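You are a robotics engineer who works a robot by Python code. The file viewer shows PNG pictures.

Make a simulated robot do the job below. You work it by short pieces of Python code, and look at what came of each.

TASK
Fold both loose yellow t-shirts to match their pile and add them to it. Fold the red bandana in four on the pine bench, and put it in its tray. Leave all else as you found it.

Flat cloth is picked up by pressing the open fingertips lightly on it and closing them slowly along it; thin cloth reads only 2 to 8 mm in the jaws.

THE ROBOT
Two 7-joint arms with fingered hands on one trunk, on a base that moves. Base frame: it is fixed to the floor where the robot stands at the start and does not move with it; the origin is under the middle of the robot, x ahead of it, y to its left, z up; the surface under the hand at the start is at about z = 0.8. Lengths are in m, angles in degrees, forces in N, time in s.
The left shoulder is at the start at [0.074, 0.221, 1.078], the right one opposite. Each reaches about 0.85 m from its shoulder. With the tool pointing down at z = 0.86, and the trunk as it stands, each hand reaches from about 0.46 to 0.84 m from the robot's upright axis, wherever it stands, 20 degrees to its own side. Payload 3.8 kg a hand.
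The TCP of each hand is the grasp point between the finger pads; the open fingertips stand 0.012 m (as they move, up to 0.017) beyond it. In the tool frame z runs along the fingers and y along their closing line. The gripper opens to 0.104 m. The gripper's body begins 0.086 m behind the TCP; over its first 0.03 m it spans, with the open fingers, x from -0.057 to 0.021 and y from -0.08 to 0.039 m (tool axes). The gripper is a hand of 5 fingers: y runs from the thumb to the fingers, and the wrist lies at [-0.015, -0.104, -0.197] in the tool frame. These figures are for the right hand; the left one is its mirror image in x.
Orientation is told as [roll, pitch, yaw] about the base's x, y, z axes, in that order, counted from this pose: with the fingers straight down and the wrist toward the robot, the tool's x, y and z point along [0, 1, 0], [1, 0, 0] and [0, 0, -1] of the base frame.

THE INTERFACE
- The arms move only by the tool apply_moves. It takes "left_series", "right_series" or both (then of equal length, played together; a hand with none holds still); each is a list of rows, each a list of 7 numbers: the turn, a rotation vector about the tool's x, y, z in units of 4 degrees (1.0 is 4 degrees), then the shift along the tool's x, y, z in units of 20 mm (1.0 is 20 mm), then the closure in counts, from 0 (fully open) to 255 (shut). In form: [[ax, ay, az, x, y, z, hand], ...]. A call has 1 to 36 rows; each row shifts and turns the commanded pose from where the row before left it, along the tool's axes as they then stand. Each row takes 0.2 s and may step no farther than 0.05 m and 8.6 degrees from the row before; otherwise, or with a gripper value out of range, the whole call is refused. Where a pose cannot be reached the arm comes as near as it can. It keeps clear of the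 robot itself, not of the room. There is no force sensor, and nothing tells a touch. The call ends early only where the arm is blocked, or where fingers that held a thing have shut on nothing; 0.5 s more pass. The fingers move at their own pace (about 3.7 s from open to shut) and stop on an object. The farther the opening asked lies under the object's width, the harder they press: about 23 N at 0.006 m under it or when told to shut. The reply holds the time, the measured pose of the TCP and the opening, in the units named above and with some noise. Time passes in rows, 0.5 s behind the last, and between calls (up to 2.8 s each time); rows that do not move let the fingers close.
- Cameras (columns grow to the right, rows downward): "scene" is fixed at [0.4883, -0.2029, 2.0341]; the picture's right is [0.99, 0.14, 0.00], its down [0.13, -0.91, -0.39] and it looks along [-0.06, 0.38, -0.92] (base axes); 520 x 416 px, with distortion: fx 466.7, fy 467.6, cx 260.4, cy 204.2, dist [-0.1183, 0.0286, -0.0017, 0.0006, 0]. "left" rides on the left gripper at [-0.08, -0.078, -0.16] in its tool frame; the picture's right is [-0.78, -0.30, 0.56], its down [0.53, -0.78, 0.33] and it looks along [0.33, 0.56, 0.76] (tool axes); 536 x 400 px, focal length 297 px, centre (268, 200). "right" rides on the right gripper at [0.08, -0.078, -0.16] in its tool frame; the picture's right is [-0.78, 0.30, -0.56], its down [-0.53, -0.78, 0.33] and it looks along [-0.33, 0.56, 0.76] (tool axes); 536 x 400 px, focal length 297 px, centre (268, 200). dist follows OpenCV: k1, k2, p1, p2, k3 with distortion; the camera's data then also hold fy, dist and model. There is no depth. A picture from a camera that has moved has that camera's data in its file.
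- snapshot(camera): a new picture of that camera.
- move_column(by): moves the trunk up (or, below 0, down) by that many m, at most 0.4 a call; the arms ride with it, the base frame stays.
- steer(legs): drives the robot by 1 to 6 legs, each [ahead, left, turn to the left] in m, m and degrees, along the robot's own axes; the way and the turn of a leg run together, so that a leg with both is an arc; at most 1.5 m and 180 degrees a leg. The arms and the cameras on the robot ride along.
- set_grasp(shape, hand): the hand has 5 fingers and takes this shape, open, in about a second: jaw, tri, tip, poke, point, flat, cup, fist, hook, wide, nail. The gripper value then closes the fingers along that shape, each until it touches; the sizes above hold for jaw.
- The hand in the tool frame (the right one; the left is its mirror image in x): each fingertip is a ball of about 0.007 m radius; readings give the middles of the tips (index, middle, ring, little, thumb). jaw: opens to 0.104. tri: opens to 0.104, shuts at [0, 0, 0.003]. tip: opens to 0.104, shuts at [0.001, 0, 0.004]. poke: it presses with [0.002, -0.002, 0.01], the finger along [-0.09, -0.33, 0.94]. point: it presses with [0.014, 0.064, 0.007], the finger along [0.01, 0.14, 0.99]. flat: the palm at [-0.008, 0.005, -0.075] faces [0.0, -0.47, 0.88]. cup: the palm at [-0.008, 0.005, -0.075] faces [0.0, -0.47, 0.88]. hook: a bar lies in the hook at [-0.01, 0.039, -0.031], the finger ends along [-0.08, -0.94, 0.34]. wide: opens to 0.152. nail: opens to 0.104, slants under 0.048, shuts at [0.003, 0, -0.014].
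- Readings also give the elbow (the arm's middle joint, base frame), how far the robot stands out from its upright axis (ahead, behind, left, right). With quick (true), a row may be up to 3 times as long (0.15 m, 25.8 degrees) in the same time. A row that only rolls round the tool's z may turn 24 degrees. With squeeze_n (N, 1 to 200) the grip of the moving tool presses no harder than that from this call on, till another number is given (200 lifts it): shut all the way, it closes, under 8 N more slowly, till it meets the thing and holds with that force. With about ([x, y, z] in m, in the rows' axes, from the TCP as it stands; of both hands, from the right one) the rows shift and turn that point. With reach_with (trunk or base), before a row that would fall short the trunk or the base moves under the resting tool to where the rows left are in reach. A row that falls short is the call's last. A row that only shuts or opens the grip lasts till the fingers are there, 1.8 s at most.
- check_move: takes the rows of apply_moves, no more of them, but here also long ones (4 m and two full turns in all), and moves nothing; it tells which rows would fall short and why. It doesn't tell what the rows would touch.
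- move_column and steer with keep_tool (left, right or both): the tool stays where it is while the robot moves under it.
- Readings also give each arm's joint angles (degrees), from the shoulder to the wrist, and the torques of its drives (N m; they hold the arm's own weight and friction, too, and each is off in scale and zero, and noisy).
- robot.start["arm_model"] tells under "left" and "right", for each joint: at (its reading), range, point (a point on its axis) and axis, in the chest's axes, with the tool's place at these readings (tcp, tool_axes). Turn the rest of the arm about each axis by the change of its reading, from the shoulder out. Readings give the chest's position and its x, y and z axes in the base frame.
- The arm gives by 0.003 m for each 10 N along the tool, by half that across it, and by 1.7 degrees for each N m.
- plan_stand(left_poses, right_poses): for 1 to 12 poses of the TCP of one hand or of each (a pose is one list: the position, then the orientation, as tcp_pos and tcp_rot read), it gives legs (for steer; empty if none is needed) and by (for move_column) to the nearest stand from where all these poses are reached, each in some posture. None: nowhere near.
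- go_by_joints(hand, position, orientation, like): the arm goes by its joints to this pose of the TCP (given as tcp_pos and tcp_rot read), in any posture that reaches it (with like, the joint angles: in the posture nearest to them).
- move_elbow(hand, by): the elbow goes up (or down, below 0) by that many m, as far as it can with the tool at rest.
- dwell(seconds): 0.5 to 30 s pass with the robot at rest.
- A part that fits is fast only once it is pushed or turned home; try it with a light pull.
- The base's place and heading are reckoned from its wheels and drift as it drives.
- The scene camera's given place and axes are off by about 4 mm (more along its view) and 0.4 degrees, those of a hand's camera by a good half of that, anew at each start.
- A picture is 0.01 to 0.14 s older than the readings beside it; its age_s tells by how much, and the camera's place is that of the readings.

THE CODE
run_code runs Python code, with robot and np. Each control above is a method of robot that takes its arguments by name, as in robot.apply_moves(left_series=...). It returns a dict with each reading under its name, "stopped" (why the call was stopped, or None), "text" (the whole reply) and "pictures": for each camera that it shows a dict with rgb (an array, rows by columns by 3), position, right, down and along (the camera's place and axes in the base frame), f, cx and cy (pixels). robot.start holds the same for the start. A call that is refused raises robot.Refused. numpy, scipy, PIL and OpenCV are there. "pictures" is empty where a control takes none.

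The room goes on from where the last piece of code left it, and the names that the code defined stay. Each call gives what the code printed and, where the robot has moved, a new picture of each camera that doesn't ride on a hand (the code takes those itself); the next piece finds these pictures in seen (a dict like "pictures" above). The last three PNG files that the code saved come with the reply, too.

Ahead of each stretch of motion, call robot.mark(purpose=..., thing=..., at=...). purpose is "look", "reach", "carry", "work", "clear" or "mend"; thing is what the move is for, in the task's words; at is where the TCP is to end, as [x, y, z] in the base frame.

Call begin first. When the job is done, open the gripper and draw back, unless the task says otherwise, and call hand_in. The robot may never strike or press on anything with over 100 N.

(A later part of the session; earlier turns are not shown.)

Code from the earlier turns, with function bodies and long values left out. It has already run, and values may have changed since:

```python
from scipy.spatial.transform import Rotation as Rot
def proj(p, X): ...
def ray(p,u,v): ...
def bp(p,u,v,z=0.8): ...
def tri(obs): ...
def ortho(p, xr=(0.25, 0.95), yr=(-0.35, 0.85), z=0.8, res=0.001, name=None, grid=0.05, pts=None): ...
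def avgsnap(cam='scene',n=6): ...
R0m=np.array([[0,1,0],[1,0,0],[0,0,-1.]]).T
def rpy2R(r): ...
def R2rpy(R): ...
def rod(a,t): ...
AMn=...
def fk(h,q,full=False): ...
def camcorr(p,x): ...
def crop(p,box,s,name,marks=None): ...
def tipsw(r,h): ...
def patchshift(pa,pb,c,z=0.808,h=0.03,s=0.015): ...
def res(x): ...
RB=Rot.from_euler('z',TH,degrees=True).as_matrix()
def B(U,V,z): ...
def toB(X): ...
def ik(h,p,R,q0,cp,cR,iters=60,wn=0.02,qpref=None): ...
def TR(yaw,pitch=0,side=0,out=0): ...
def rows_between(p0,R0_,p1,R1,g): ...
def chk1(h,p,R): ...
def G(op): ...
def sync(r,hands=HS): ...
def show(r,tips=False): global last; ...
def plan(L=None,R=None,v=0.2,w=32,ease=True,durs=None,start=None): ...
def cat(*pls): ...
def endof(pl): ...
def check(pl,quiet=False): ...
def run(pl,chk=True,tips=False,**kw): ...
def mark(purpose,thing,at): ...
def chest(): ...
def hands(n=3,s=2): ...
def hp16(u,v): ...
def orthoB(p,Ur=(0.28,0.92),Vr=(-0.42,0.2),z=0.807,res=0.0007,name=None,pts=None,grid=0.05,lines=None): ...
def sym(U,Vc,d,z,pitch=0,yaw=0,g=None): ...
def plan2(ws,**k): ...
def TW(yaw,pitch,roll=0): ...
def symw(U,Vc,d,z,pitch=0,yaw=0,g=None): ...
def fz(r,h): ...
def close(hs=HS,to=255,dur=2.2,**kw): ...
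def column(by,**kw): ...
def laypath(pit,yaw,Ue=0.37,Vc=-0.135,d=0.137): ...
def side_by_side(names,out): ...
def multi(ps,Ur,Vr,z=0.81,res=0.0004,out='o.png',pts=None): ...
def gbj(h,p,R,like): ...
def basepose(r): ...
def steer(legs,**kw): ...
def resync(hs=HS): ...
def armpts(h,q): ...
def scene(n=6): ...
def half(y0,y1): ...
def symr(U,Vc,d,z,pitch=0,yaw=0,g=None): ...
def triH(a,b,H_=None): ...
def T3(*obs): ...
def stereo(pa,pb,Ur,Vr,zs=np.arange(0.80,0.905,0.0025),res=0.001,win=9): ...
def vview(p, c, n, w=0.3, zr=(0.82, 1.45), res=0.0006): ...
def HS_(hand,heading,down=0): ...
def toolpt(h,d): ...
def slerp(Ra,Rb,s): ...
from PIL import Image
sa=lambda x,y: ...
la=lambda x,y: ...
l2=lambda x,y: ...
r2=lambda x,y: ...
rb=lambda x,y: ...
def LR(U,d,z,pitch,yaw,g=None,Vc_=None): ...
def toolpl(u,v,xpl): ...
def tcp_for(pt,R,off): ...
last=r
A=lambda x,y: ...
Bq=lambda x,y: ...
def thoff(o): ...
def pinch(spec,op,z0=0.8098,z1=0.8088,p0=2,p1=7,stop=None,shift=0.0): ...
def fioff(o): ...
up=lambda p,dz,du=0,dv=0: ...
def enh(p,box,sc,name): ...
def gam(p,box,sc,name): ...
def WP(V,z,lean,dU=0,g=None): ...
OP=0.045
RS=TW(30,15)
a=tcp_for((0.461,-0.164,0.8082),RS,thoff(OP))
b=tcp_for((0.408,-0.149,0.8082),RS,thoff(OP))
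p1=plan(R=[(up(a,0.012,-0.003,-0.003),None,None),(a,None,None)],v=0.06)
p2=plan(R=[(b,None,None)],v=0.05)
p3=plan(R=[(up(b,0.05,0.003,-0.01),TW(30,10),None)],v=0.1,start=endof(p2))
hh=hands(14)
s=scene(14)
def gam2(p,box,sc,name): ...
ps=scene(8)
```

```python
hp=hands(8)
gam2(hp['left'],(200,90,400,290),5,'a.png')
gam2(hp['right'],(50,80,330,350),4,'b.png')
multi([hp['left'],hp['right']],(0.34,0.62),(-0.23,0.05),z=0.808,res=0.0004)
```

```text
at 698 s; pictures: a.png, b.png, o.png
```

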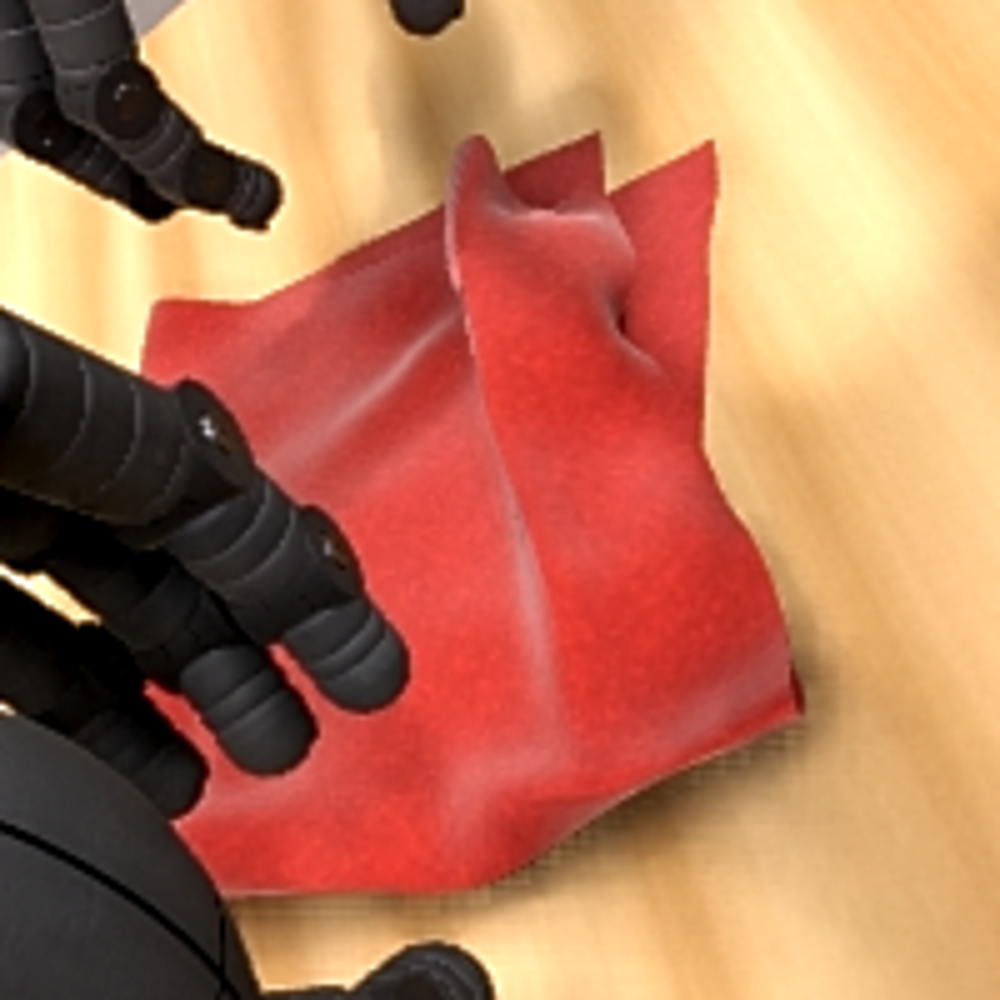

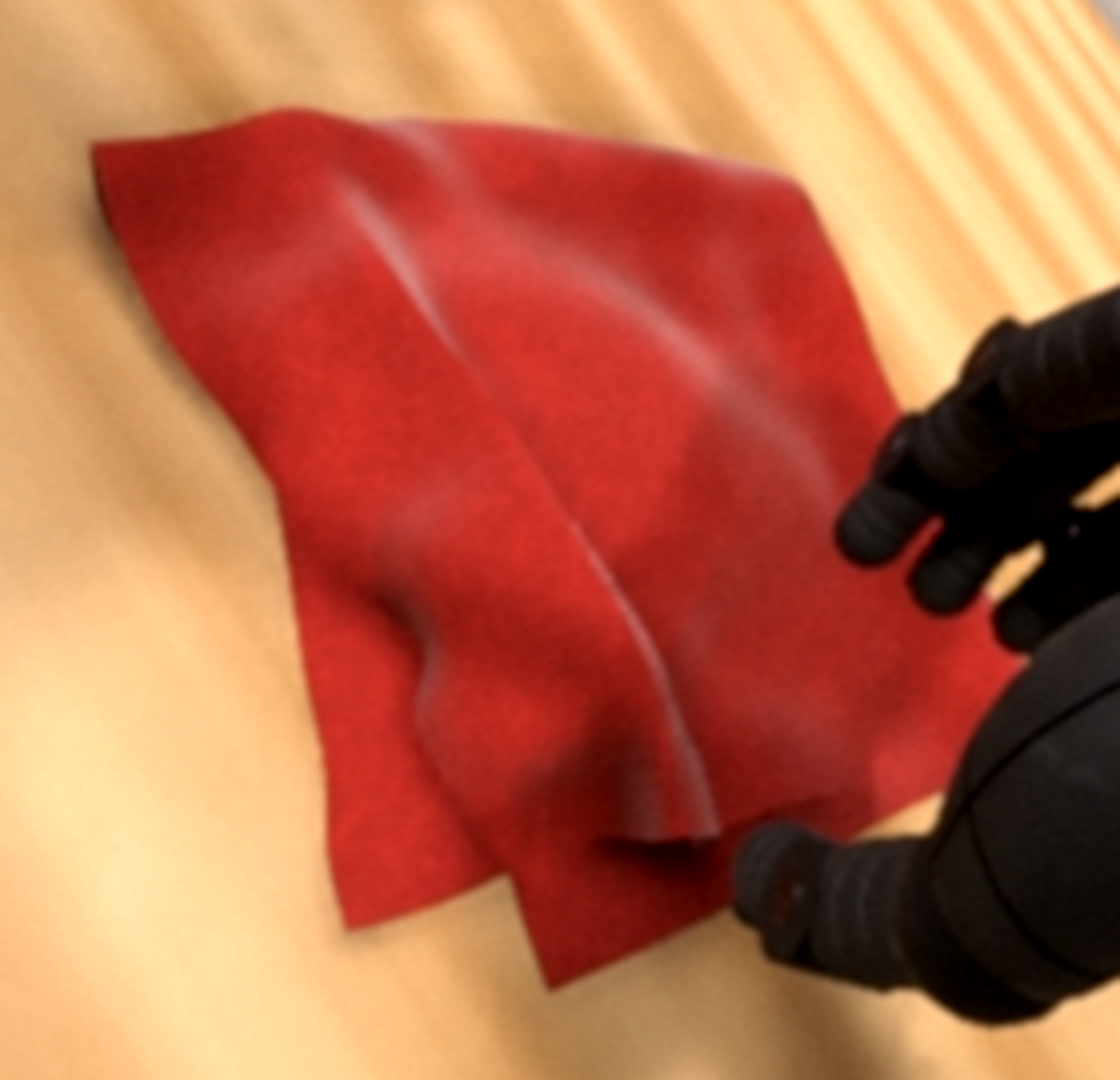

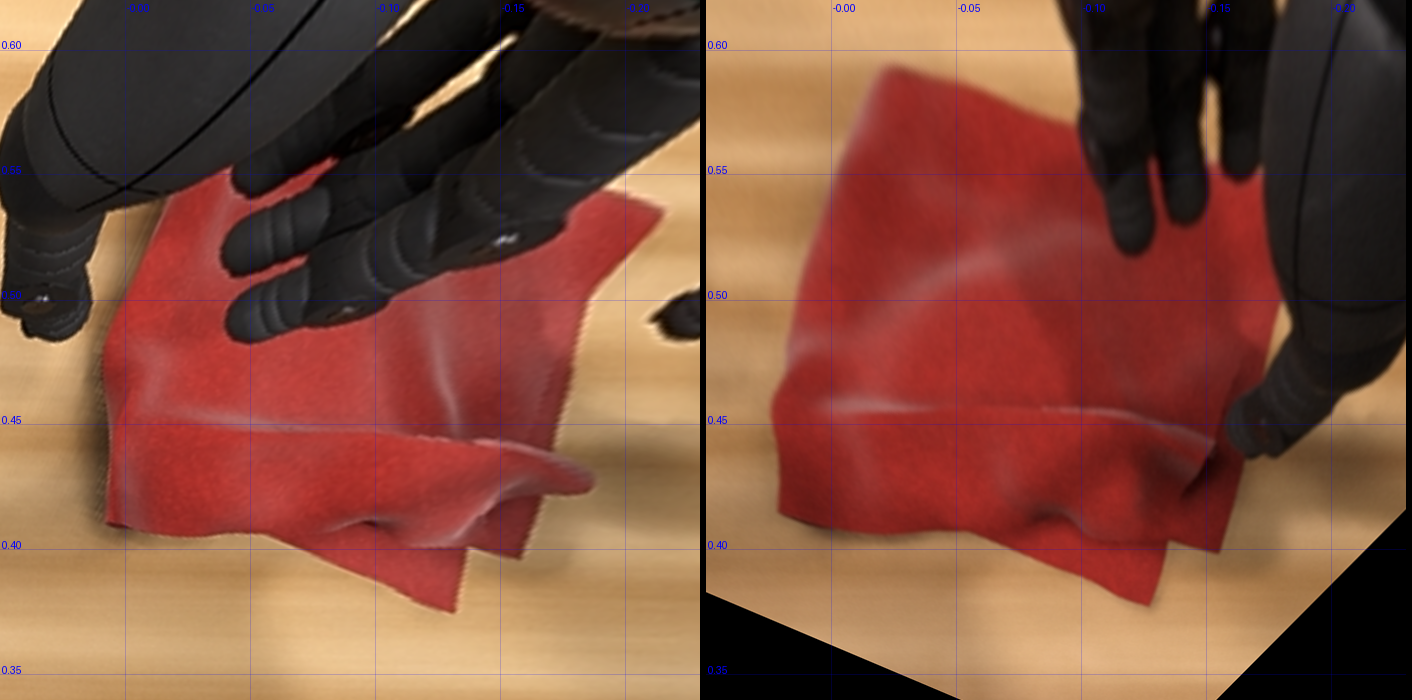

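```python
print(AMn['left']['rg'].tolist()); print(AMn['right']['rg'].tolist())
cp0,cR0=chest()
qL=np.array(last['left_joint angles']); qR=np.array(last['right_joint angles'])
seqL=[((0.44,-0.026,0.812),TW(-92,4)),((0.42,-0.10,0.90),TW(-85,8)),((0.40,-0.14,0.96),TW(-80,8)),((0.387,0.0,0.83),TW(-80,8)),((0.387,0.13,0.88),TW(-80,8)),((0.387,0.27,0.82),TW(-80,4)),((0.387,0.28,0.82),TW(-80,-8)),((0.387,0.28,0.92),TW(-80,0))]
seqR=[((0.548,-0.048,0.812),TW(76,4)),((0.53,-0.11,0.90),TW(83,4)),((0.51,-0.14,0.96),TW(88,0)),((0.497,0.0,0.83),TW(88,4)),((0.497,0.13,0.88),TW(88,0)),((0.497,0.27,0.82),TW(88,4)),((0.497,0.28,0.82),TW(88,12)),((0.497,0.28,0.92),TW(88,8))]
for du,dv in [(0,0.16),(0,0.2),(-0.03,0.18),(-0.03,0.22),(-0.05,0.22),(0,0.24)]:
    cp=cp0+B(du,dv,0); out=[]
    for h,seq,q in (('left',seqL,qL),('right',seqR,qR)):
        es=[]
        for p,R in seq:
            q,e=ik(h,B(*p),R,q,cp,cR0,iters=150); m=np.minimum(q-AMn[h]['rg'][:,0],AMn[h]['rg'][:,1]-q)
            es.append(f'{e*1000:.0f}/j{m.argmin()+1}:{m.min():.0f}')
        out.append(es)
    print(du,dv); print('  L',out[0]); print('  R',out[1])
```

```text
[[-66.0, 170.0], [-23.0, 147.0], [-147.0, 147.0], [2.0, 144.0], [-164.0, 164.0], [-115.0, 115.0], [-172.0, 172.0]]
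[[-66.0, 170.0], [-23.0, 147.0], [-147.0, 147.0], [2.0, 144.0], [-164.0, 164.0], [-115.0, 115.0], [-172.0, 172.0]]
0 0.16
  L ['0/j4:37', '0/j4:34', '0/j2:32', '0/j4:17', '0/j4:11', '0/j4:20', '0/j4:18', '0/j4:19']
  R ['0/j4:50', '0/j4:47', '0/j6:36', '0/j4:44', '0/j2:42', '0/j2:18', '0/j2:20', '0/j2:18']
0 0.2
  L ['0/j4:42', '0/j2:34', '0/j2:26', '0/j4:20', '0/j4:11', '0/j4:17', '0/j4:16', '0/j4:16']
  R ['0/j4:49', '0/j6:45', '0/j6:33', '0/j4:42', '0/j2:49', '0/j2:26', '0/j2:29', '0/j2:26']
-0.03 0.18
  L ['0/j6:42', '0/j2:36', '0/j2:29', '0/j4:24', '0/j4:18', '0/j4:24', '0/j4:23', '0/j4:24']
  R ['0/j4:58', '0/j6:44', '0/j6:33', '0/j4:51', '0/j2:43', '0/j2:18', '0/j2:21', '0/j2:19']
-0.03 0.22
  L ['0/j2:39', '0/j2:30', '0/j2:22', '0/j4:28', '0/j4:18', '0/j4:22', '0/j4:21', '0/j4:21']
  R ['0/j5:56', '0/j6:42', '0/j6:30', '0/j4:50', '0/j2:50', '0/j2:27', '0/j2:29', '0/j2:27']
-0.05 0.22
  L ['0/j2:37', '0/j2:29', '0/j2:21', '0/j4:32', '0/j4:23', '0/j4:26', '0/j4:26', '0/j4:26']
  R ['0/j5:55', '0/j6:40', '0/j6:29', '0/j6:52', '0/j2:47', '0/j2:24', '0/j2:26', '0/j2:25']
0 0.24
  L ['0/j2:38', '0/j2:27', '0/j2:19', '0/j4:25', '0/j4:12', '0/j4:14', '0/j4:14', '0/j4:14']
  R ['0/j4:50', '0/j6:42', '0/j6:30', '0/j4:42', '0/j4:47', '0/j2:34', '0/j2:36', '0/j2:34']
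at 698 s; pictures: none, as the robot has not moved
```

```python
mark('reach','red bandana',(0.44,-0.026,0.813))
pl=plan(L=[((0.44,-0.026,0.868),TW(-90,5),G(0.04))],
        R=[((0.50,-0.115,0.875),TW(55,8),None),((0.548,-0.048,0.868),TW(77,5),G(0.04))][-1:],v=0.14,w=32)
print(check(pl))
# clearance along the way
for i in range(0,len(pl['left']['p']),2):
    print(np.round(toB(pl['left']['p'][i]),3),np.round(toB(pl['right']['p'][i]),3))
```

```text
check 10 rows: every row is in reach
True
[0.45 0.04 0.9 ] [ 0.437 -0.144  0.869]
[0.449 0.033 0.897] [ 0.448 -0.134  0.869]
[0.446 0.016 0.888] [ 0.477 -0.109  0.869]
[ 0.444 -0.002  0.88 ] [ 0.507 -0.083  0.868]
[ 0.441 -0.019  0.871] [ 0.536 -0.058  0.868]
[ 0.44  -0.026  0.868] [ 0.548 -0.048  0.868]
at 698 s; pictures: scene
```

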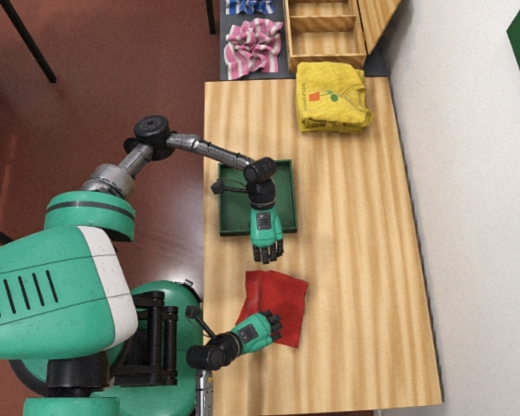

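```python
r=run(pl)
r=steer([[-0.03,0.20,0]],keep_tool='both')
print(r['stopped'])
hp=hands(5)
multi([hp['left'],hp['right']],(0.34,0.62),(-0.23,0.07),z=0.808,res=0.0004)
```

```text
t 700.5 stopped None chest [0.0615, -0.1286, 1.0873] base [0.0253, -0.138, 10.8]
  left B [ 0.4391 -0.0237  0.8656] err mm [-0.9  2.3 -2.4] deg [-0.   0.2  0.3] gap 0.0398 q [54.4, 52.7, -37.7, 116.1, 96.9, -78.4, -41.6] tq [10.53, 4.07, 6.88, 2.76, 0.54, 0.65, 0.12]
  right B [ 0.5479 -0.0485  0.8666] err mm [-0.1 -0.5 -1.4] deg [-0.1  0.2  0.1] gap 0.0414 q [88.7, 21.7, -75.5, 84.9, 89.1, -57.6, -19.3] tq [15.37, -0.52, 6.05, 3.29, 0.11, 0.96, 0.04]
t 705.1 stopped None chest [-0.0056, 0.0667, 1.0866] base [-0.0384, 0.0624, 10.9]
  left B [ 0.4394 -0.0188  0.8653] err mm [-0.6  7.2 -2.7] deg [0.2 0.3 0.4] gap 0.0398 q [69.3, 19.5, -55.1, 98.8, 77.8, -75.9, -26.0] tq [13.37, -1.48, 6.58, 3.88, 0.37, 0.73, 0.17]
  right B [ 0.5492 -0.0446  0.8662] err mm [ 1.2  3.4 -1.8] deg [-0.1  0.2  0.3] gap 0.0414 q [84.0, 45.6, -67.5, 87.0, 104.0, -65.5, -43.1] tq [14.58, 0.95, 6.11, 2.88, 0.58, 0.63, -0.01]
base in bench frame [-0.0261  0.0685  0.    ] 0.14000000000000057
None
at 705 s; pictures: scene, hands.png, o.png
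```

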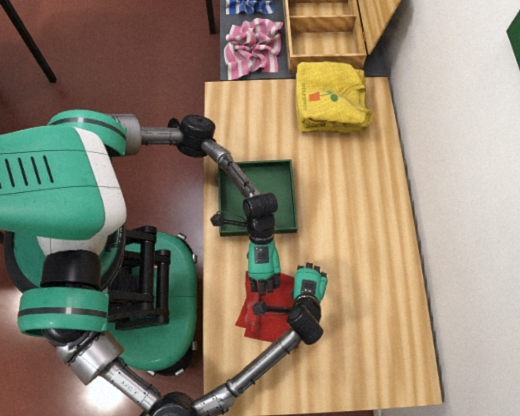

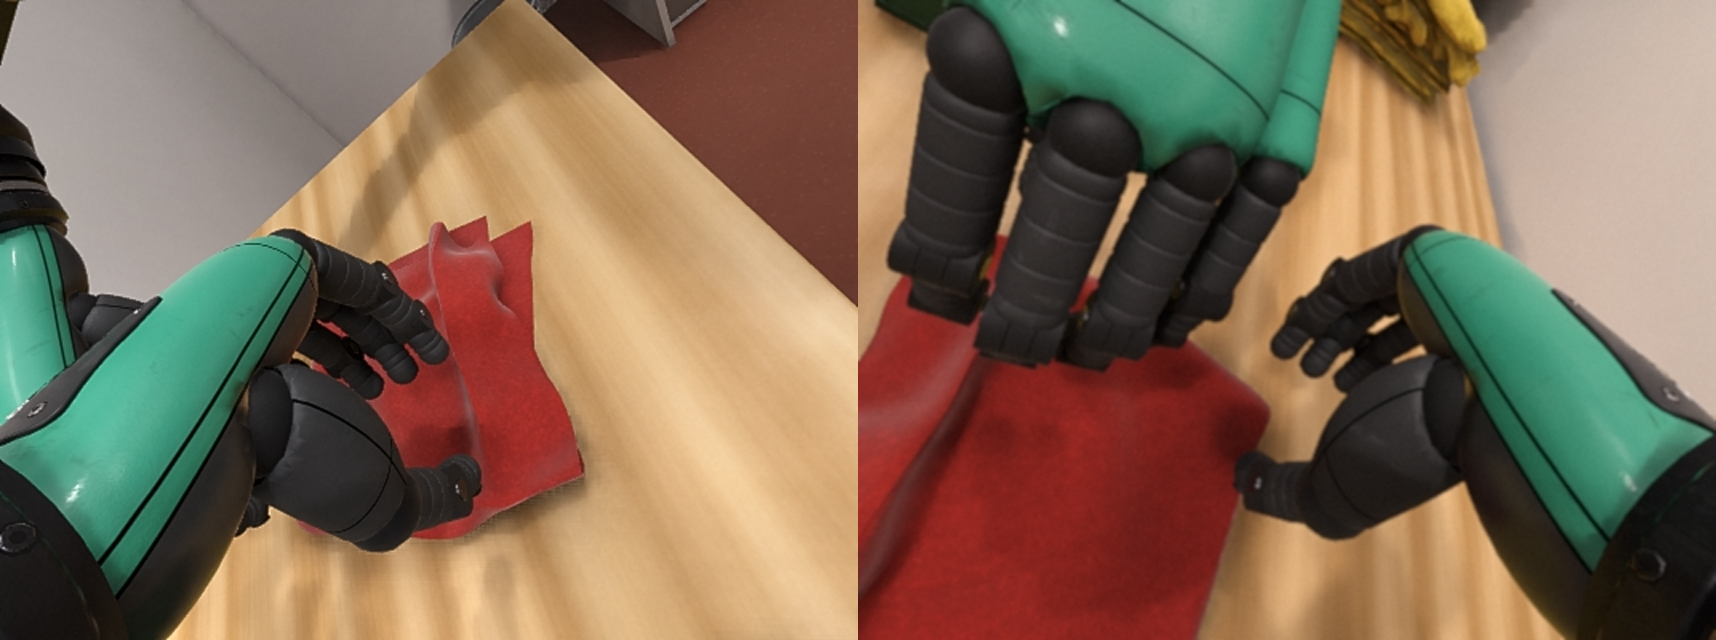

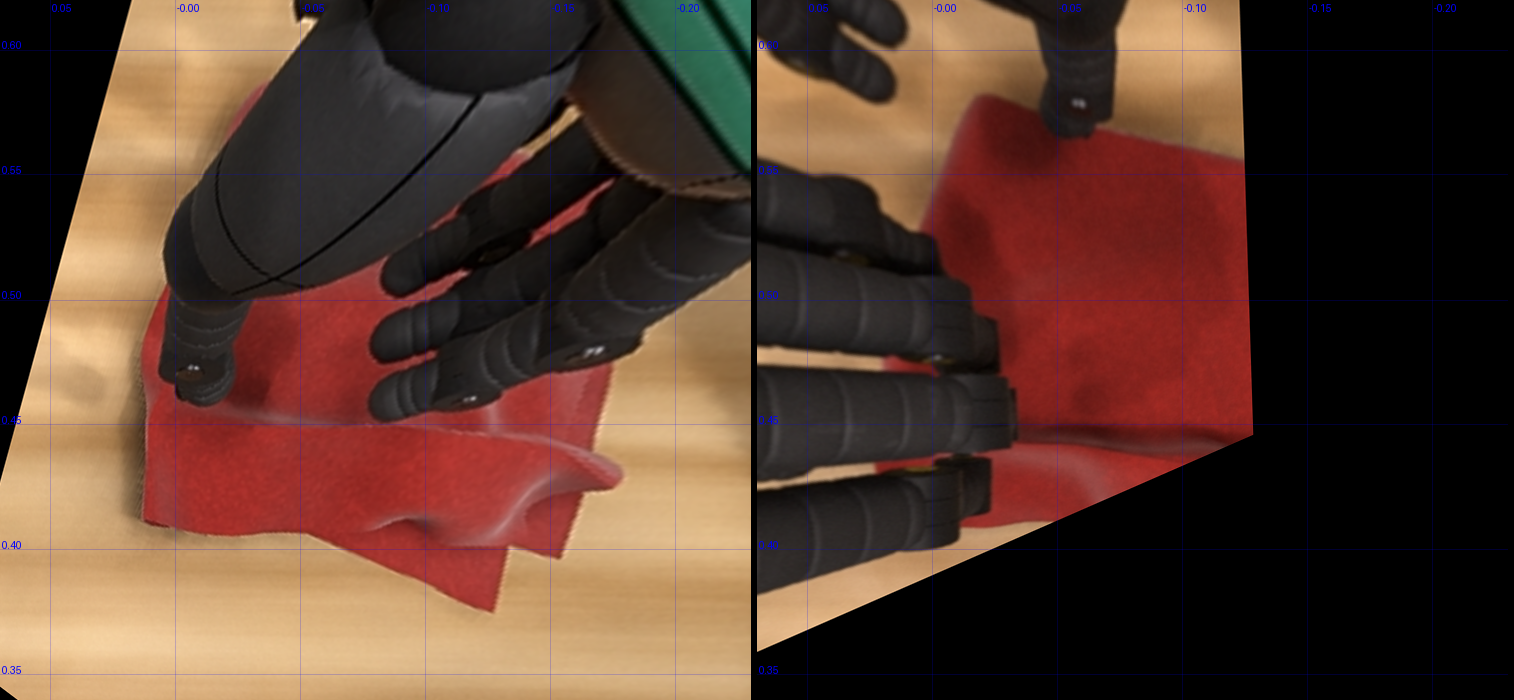

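```python
resync()
hp=hands(10)
gam2(hp['left'],(250,120,390,350),5,'a.png')
gam2(hp['left'],(320,250,380,330),12,'b.png')
gam2(hp['right'],(0,130,280,400),4,'c.png')
```

```text
resync left [-1.   6.4 -2.9] vs measured [-0.4 -0.9 -0.2]
resync right [ 0.9  3.1 -1.7] vs measured [-0.3 -0.3  0.1]
at 705 s; pictures: scene, a.png, b.png, c.png
```

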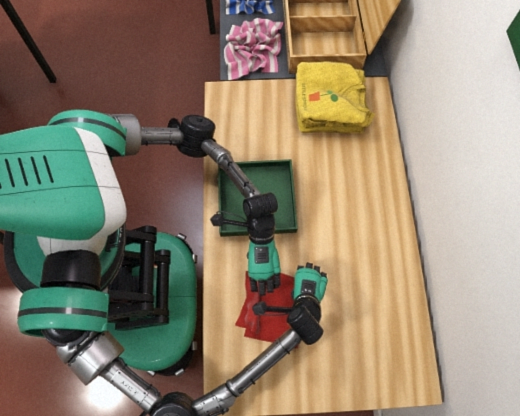

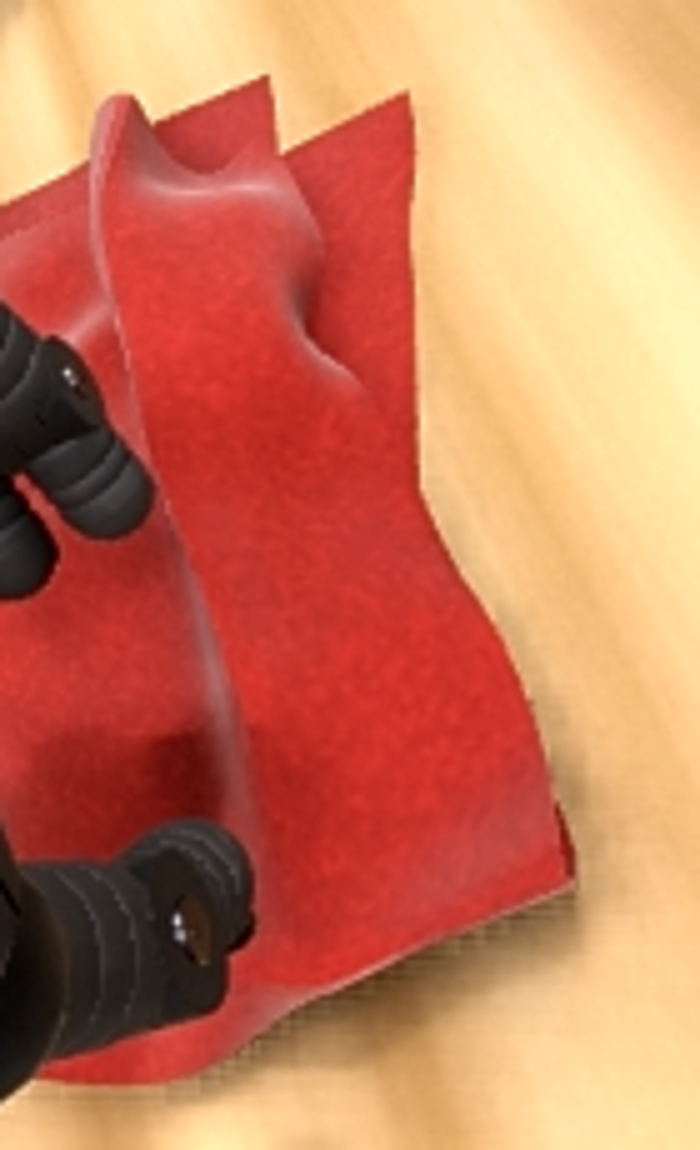

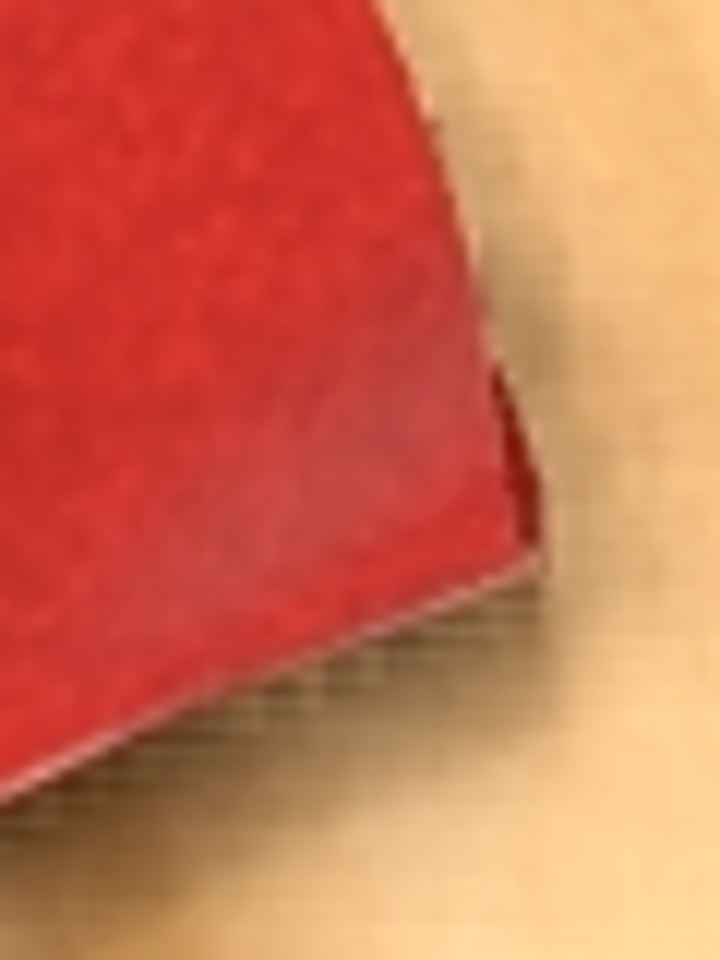

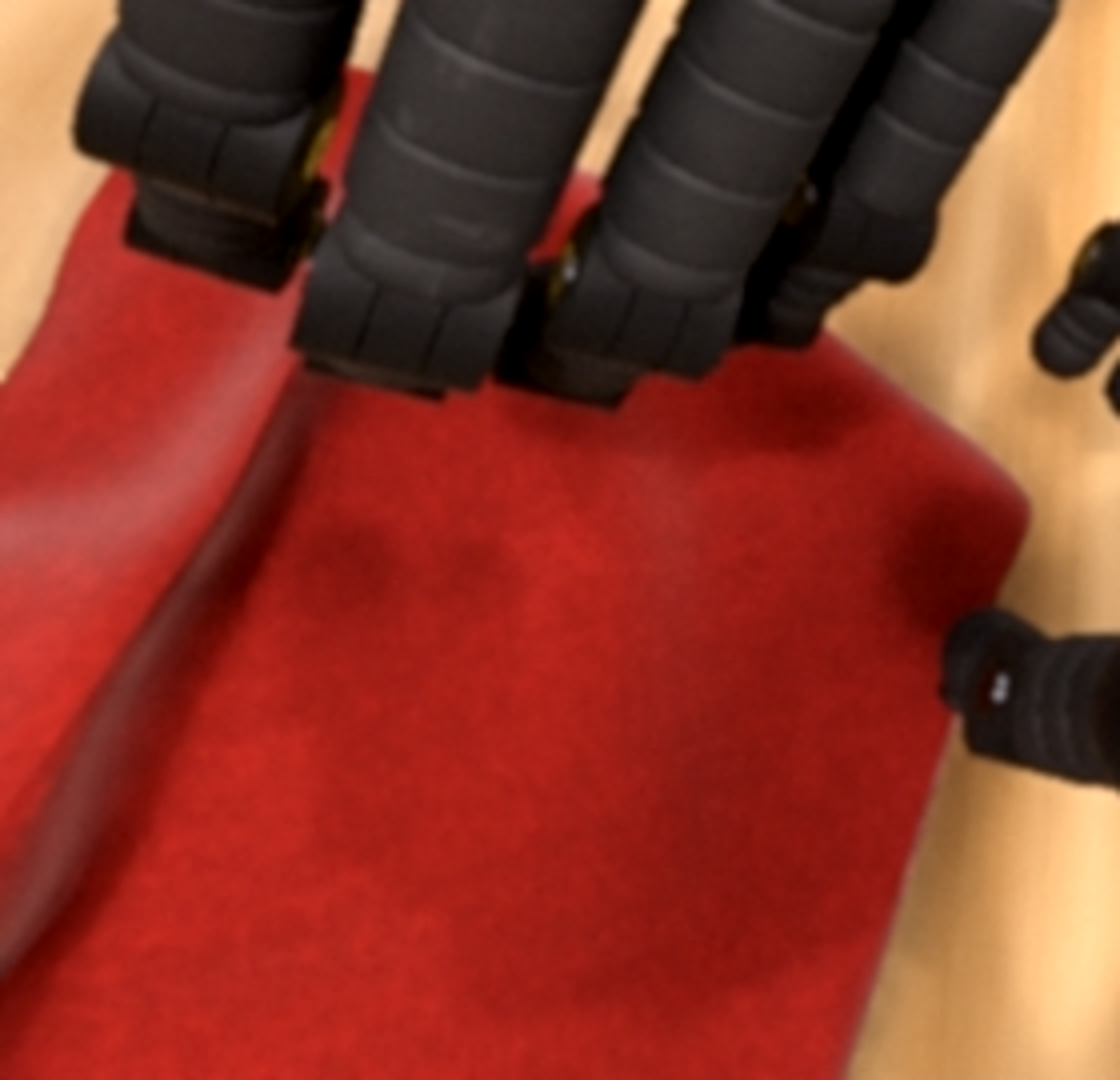

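```python
cp0,cR0=chest()
qL=np.array(last['left_joint angles']); qR=np.array(last['right_joint angles'])
def RZ(a): return Rot.from_euler('z',a,degrees=True).as_matrix()
def PAIR(c,psi,lean=0,pitch=5,sep=0.11,ob=27,out=4,g=None,dz=(0,0)):
    """pair on the far edge: centre c, heading psi, rigid forward lean"""
    res=[]
    Rp=RB@RZ(psi)@Rot.from_euler('y',lean,degrees=True).as_matrix()
    for s,d in ((1,dz[0]),(-1,dz[1])):
        p=np.array(c)+RZ(psi)@np.array([0,s*sep/2,d])
        R=Rp@RZ(-s*ob)@Rot.from_euler('x',-s*out,degrees=True).as_matrix()@Rot.from_euler('y',-pitch,degrees=True).as_matrix()@R0m
        res.append((tuple(p),R,g))
    return res
FL=np.array([0.577,-0.021]); n_=np.array([np.cos(np.radians(13)),-np.sin(np.radians(13))]); t_=np.array([np.sin(np.radians(13)),np.cos(np.radians(13))])
c0=FL-0.08*t_-0.037*n_; print(c0)
def iktest(seq):
    for h,i,q in (('left',0,qL),('right',1,qR)):
        es=[]
        for w in seq:
            p,R,_=w[i]; q,e=ik(h,B(*p),R,q,cp0,cR0,iters=200); m=np.minimum(q-AMn[h]['rg'][:,0],AMn[h]['rg'][:,1]-q)
            es.append(f'{e*1000:.0f}/j{m.argmin()+1}:{m.min():.0f}')
        print(h,es)
for Uh,lean in [(0.35,0),(0.35,15),(0.35,25),(0.38,10),(0.38,20),(0.41,10)]:
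    seq=[PAIR((c0[0],c0[1],0.812),-13),PAIR((0.46,-0.085,0.95),-8,lean/2),PAIR((Uh,-0.08,0.965),0,lean),PAIR((Uh+0.04,-0.08,0.925),0,lean),PAIR((Uh+0.17,-0.08,0.815),0,0)]
    print(Uh,lean); iktest(seq)
a=PAIR((c0[0],c0[1],0.812),-13)
for (p,R,_),cam in zip(a,([-0.08,-0.078,-0.16],[0.08,-0.078,-0.16])): print(np.round(p,3),np.round(np.array(p)+toB(R@cam),3), np.round(np.array(p)+toB(R@thoff(0.04)),3),np.round(np.array(p)+toB(R@fioff(0.04)),3))
```

```text
[ 0.52295222 -0.09062642]
0.35 0
left ['0/j2:37', '0/j6:25', '0/j6:5', '0/j6:15', '0/j2:39']
right ['0/j4:25', '0/j4:13', '65/j4:13', '42/j4:13', '0/j4:31']
0.35 15
left ['0/j2:37', '0/j6:22', '0/j6:4', '0/j6:12', '0/j2:38']
right ['0/j4:25', '0/j4:18', '0/j4:7', '0/j4:13', '0/j4:31']
0.35 25
left ['0/j2:37', '0/j6:20', '0/j6:14', '0/j6:20', '0/j2:42']
right ['0/j4:25', '0/j4:22', '0/j4:14', '0/j4:20', '0/j4:31']
0.38 10
left ['0/j2:37', '0/j6:23', '0/j6:8', '0/j6:16', '0/j2:36']
right ['0/j4:25', '0/j4:16', '0/j4:9', '0/j4:15', '0/j4:38']
0.38 20
left ['0/j2:37', '0/j6:21', '0/j6:6', '0/j6:13', '0/j2:36']
right ['0/j4:25', '0/j4:20', '0/j4:16', '0/j4:23', '0/j4:38']
0.41 10
left ['0/j2:37', '0/j6:23', '0/j6:11', '0/j6:19', '0/j2:34']
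right ['0/j4:25', '0/j4:16', '0/j4:15', '0/j4:21', '0/j4:45']
[ 0.535 -0.037  0.812] [ 0.421 -0.031  0.97 ] [ 0.513 -0.019  0.806] [ 0.556 -0.055  0.81 ]
[ 0.511 -0.144  0.812] [ 0.405 -0.099  0.97 ] [ 0.483 -0.151  0.806] [ 0.537 -0.138  0.81 ]
at 705 s; pictures: none, as the robot has not moved
```

```python
def HR(s,yaw,pitch,out=4,psi=0,lean=0):
    return RB@RZ(psi)@Rot.from_euler('y',lean,degrees=True).as_matrix()@RZ(yaw)@Rot.from_euler('x',-s*out,degrees=True).as_matrix()@Rot.from_euler('y',-pitch,degrees=True).as_matrix()@R0m
PLp=FL-0.022*t_-0.037*n_; PRp=FL-0.128*t_-0.040*n_; print(PLp,PRp)
RL0=HR(1,-30,3,psi=-13); RR0=HR(-1,24,3,psi=-13)
for p,R,cam in ((PLp,RL0,[-0.08,-0.078,-0.16]),(PRp,RR0,[0.08,-0.078,-0.16])):
    p=np.r_[p,0.813]; print(np.round(p+toB(R@cam),3), np.round(p+toB(R@thoff(0.04)),3),np.round(p+toB(R@fioff(0.04)),3))
pl=plan(L=[((0.465,-0.012,0.866),TW(-72,5),None),((PLp[0],PLp[1],0.845),RL0,None)],
        R=[((0.525,-0.125,0.864),TW(35,5),None),((PRp[0],PRp[1],0.845),RR0,None)],v=0.14,w=34)
print(check(pl))
```

```text
[ 0.53599938 -0.03411295] [ 0.50923146 -0.13672133]
[ 0.426 -0.026  0.974] [ 0.515 -0.015  0.808] [ 0.556 -0.053  0.81 ]
[ 0.411 -0.086  0.974] [ 0.481 -0.142  0.808] [ 0.536 -0.131  0.81 ]
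check 13 rows: every row is in reach
True
at 705 s; pictures: scene
```

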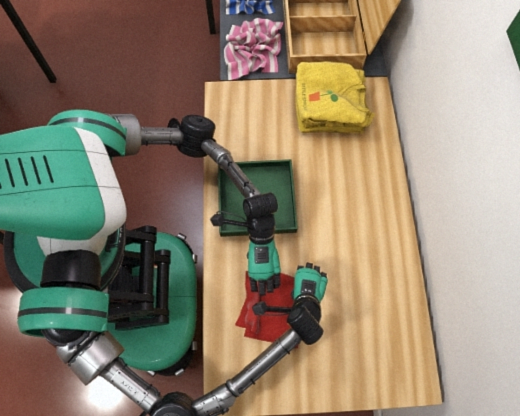

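```python
mark('mend','red bandana',(PLp[0],PLp[1],0.813))
r=run(pl)
hp=hands(5)
pts=[]
for p,R in ((PLp,RL0),(PRp,RR0)):
    p=np.r_[p,0.813]; pts+= [tuple((p+toB(R@thoff(0.04)))[:2]),tuple((p+toB(R@fioff(0.04)))[:2])]
multi([hp['left'],hp['right']],(0.34,0.62),(-0.23,0.07),z=0.815,res=0.0004,pts=pts)
```

```text
t 708.1 stopped None chest [-0.006, 0.0664, 1.0871] base [-0.0384, 0.0624, 10.9]
  left B [ 0.5364 -0.0339  0.8455] err mm [0.4 0.2 0.5] deg [0.1 0.3 0.5] gap 0.0398 q [70.3, 12.4, -57.1, 89.3, 46.6, -71.7, 18.6] tq [14.34, -2.36, 6.13, 4.61, -0.21, 0.83, 0.18]
  right B [ 0.5086 -0.1368  0.8451] err mm [-0.6 -0.   0.1] deg [-0.1  0.1  0.1] gap 0.0414 q [78.8, 69.5, -71.1, 120.7, 55.7, -58.4, 47.5] tq [11.28, 1.65, 6.02, 2.41, -0.53, 0.59, 0.0]
at 708 s; pictures: scene, hands.png, o.png
```

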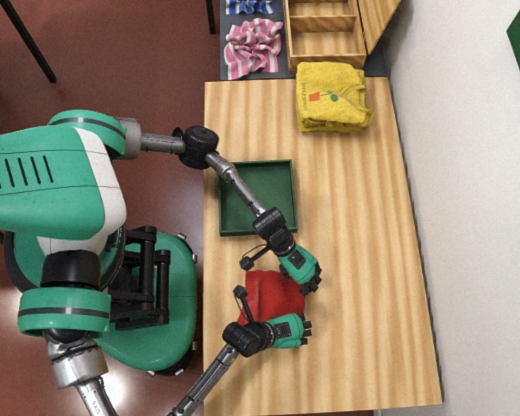

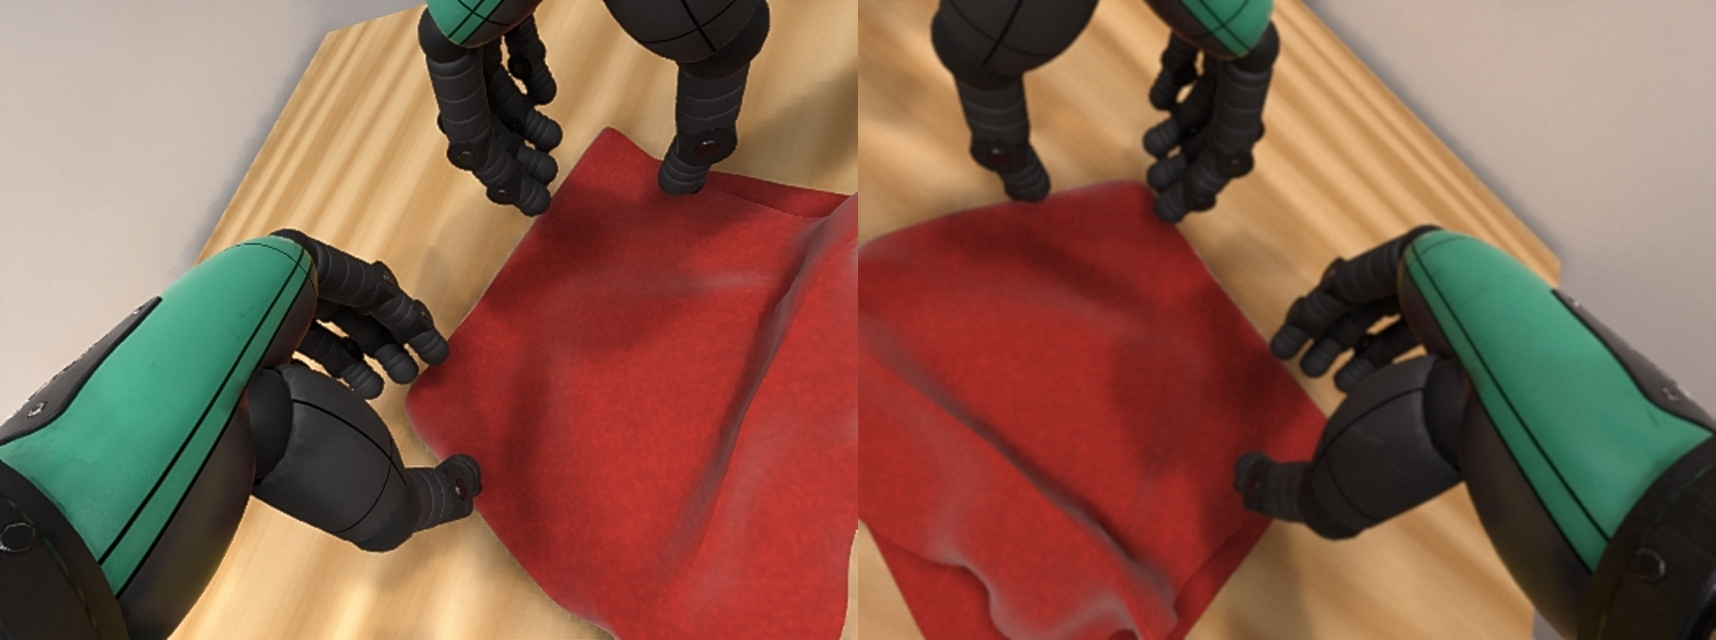

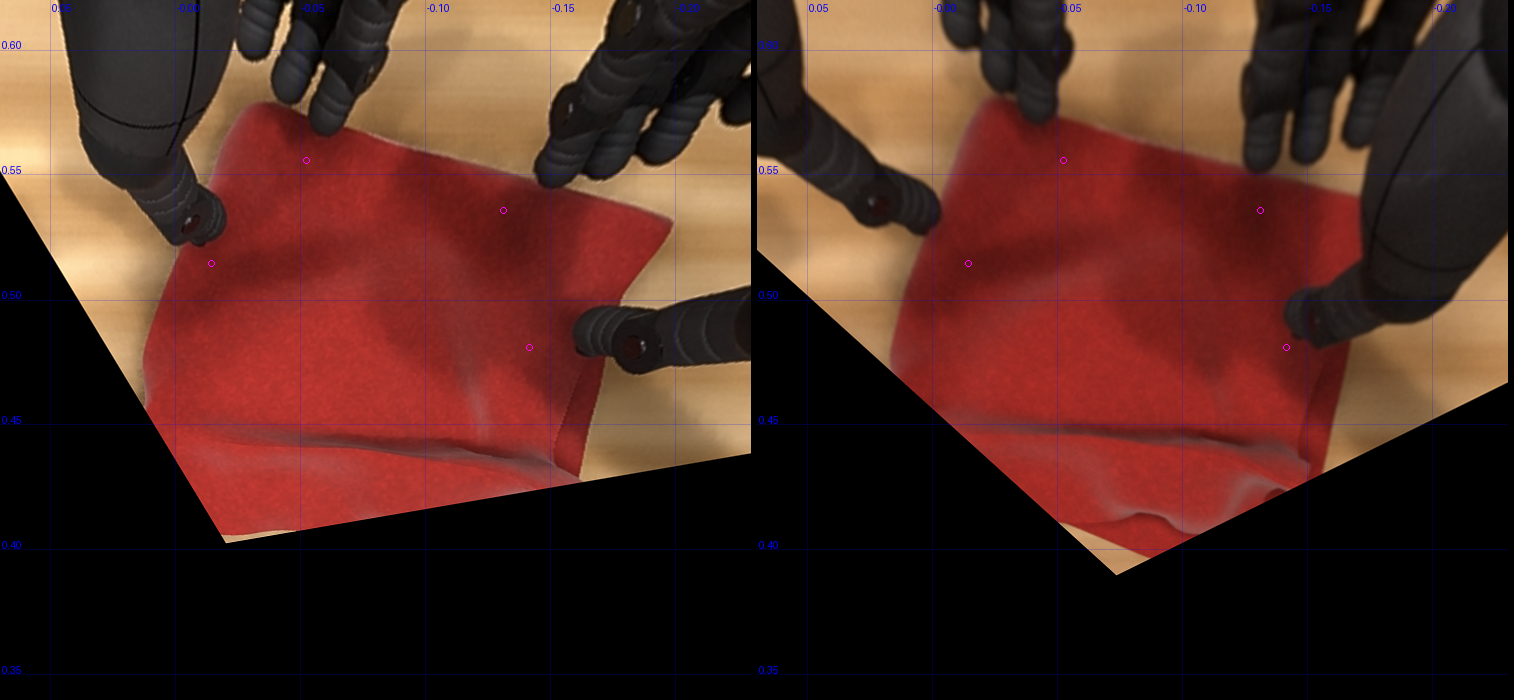

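```python
PLp=np.array([0.539,-0.0355]); PRp=np.array([0.509,-0.137])
pl=plan(L=[((*PLp,0.8125),RL0,None)],R=[((*PRp,0.8120),RR0,None)],v=0.06)
p2=plan(L=[(None,HR(1,-30,5,psi=-13),G(0.016))],R=[(None,HR(-1,24,5,psi=-13),G(0.016))],durs=[1.4],ease=False,start=endof(pl))
r=run(cat(pl,p2),tips=True)
hp=hands(4)
```

```text
t 711.2 stopped None chest [-0.0062, 0.0665, 1.0872] base [-0.0384, 0.0624, 10.9]
  left B [ 0.5387 -0.0359  0.8147] err mm [-0.3 -0.4  2.2] deg [-0.2  0.5  0.4] gap 0.0141 q [66.5, 13.3, -58.3, 89.3, 43.2, -66.1, 18.4] tq [12.68, -1.25, 4.95, 3.45, -0.25, 0.05, 0.08]
     tips [[-0.0057, 0.0111, 0.0026], [0.0113, 0.0149, 0.004], [0.0282, 0.0096, -0.0003], [0.0422, 0.0122, -0.0124], [-0.0007, -0.0063, 0.0018]]
  right B [ 0.5089 -0.1365  0.8128] err mm [-0.1  0.5  0.8] deg [0.1 0.3 0.3] gap 0.0152 q [74.3, 69.6, -72.6, 120.5, 48.8, -53.5, 50.9] tq [9.64, 2.6, 4.86, 2.44, -0.5, 0.18, -0.03]
     tips [[0.0062, 0.0116, 0.0038], [-0.0106, 0.0143, 0.0027], [-0.0283, 0.0104, 0.0015], [-0.0432, 0.0133, -0.012], [0.0008, -0.0086, 0.0012]]
at 712 s; pictures: scene, hands.png
```

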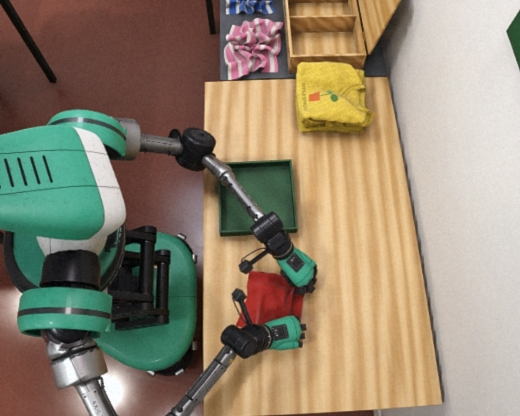

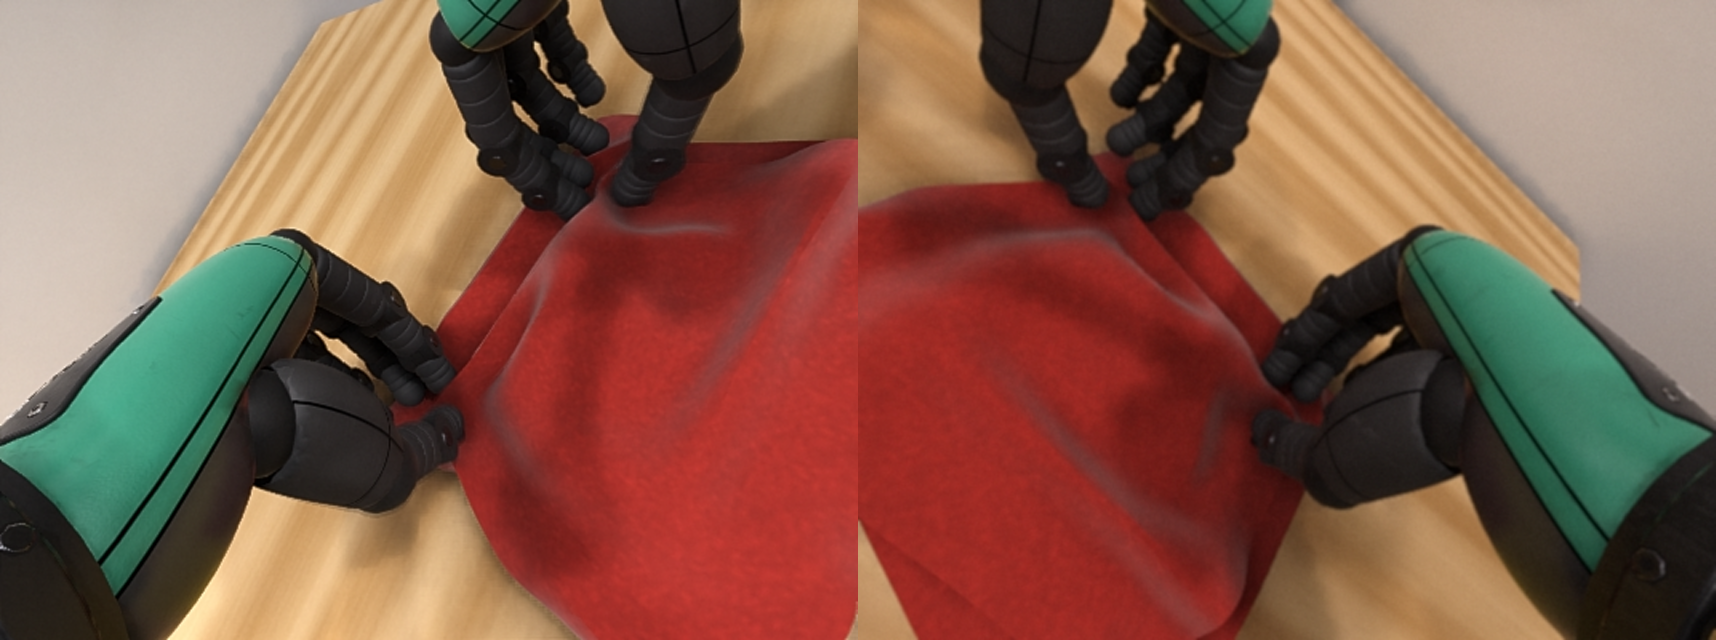

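```python
hp=hands(10)
gam2(hp['left'],(230,50,480,320),4,'a.png')
gam2(hp['right'],(90,70,330,320),4,'b.png')
multi([hp['left'],hp['right']],(0.42,0.60),(-0.21,0.04),z=0.812,res=0.00035)
```

```text
at 712 s; pictures: a.png, b.png, o.png
```

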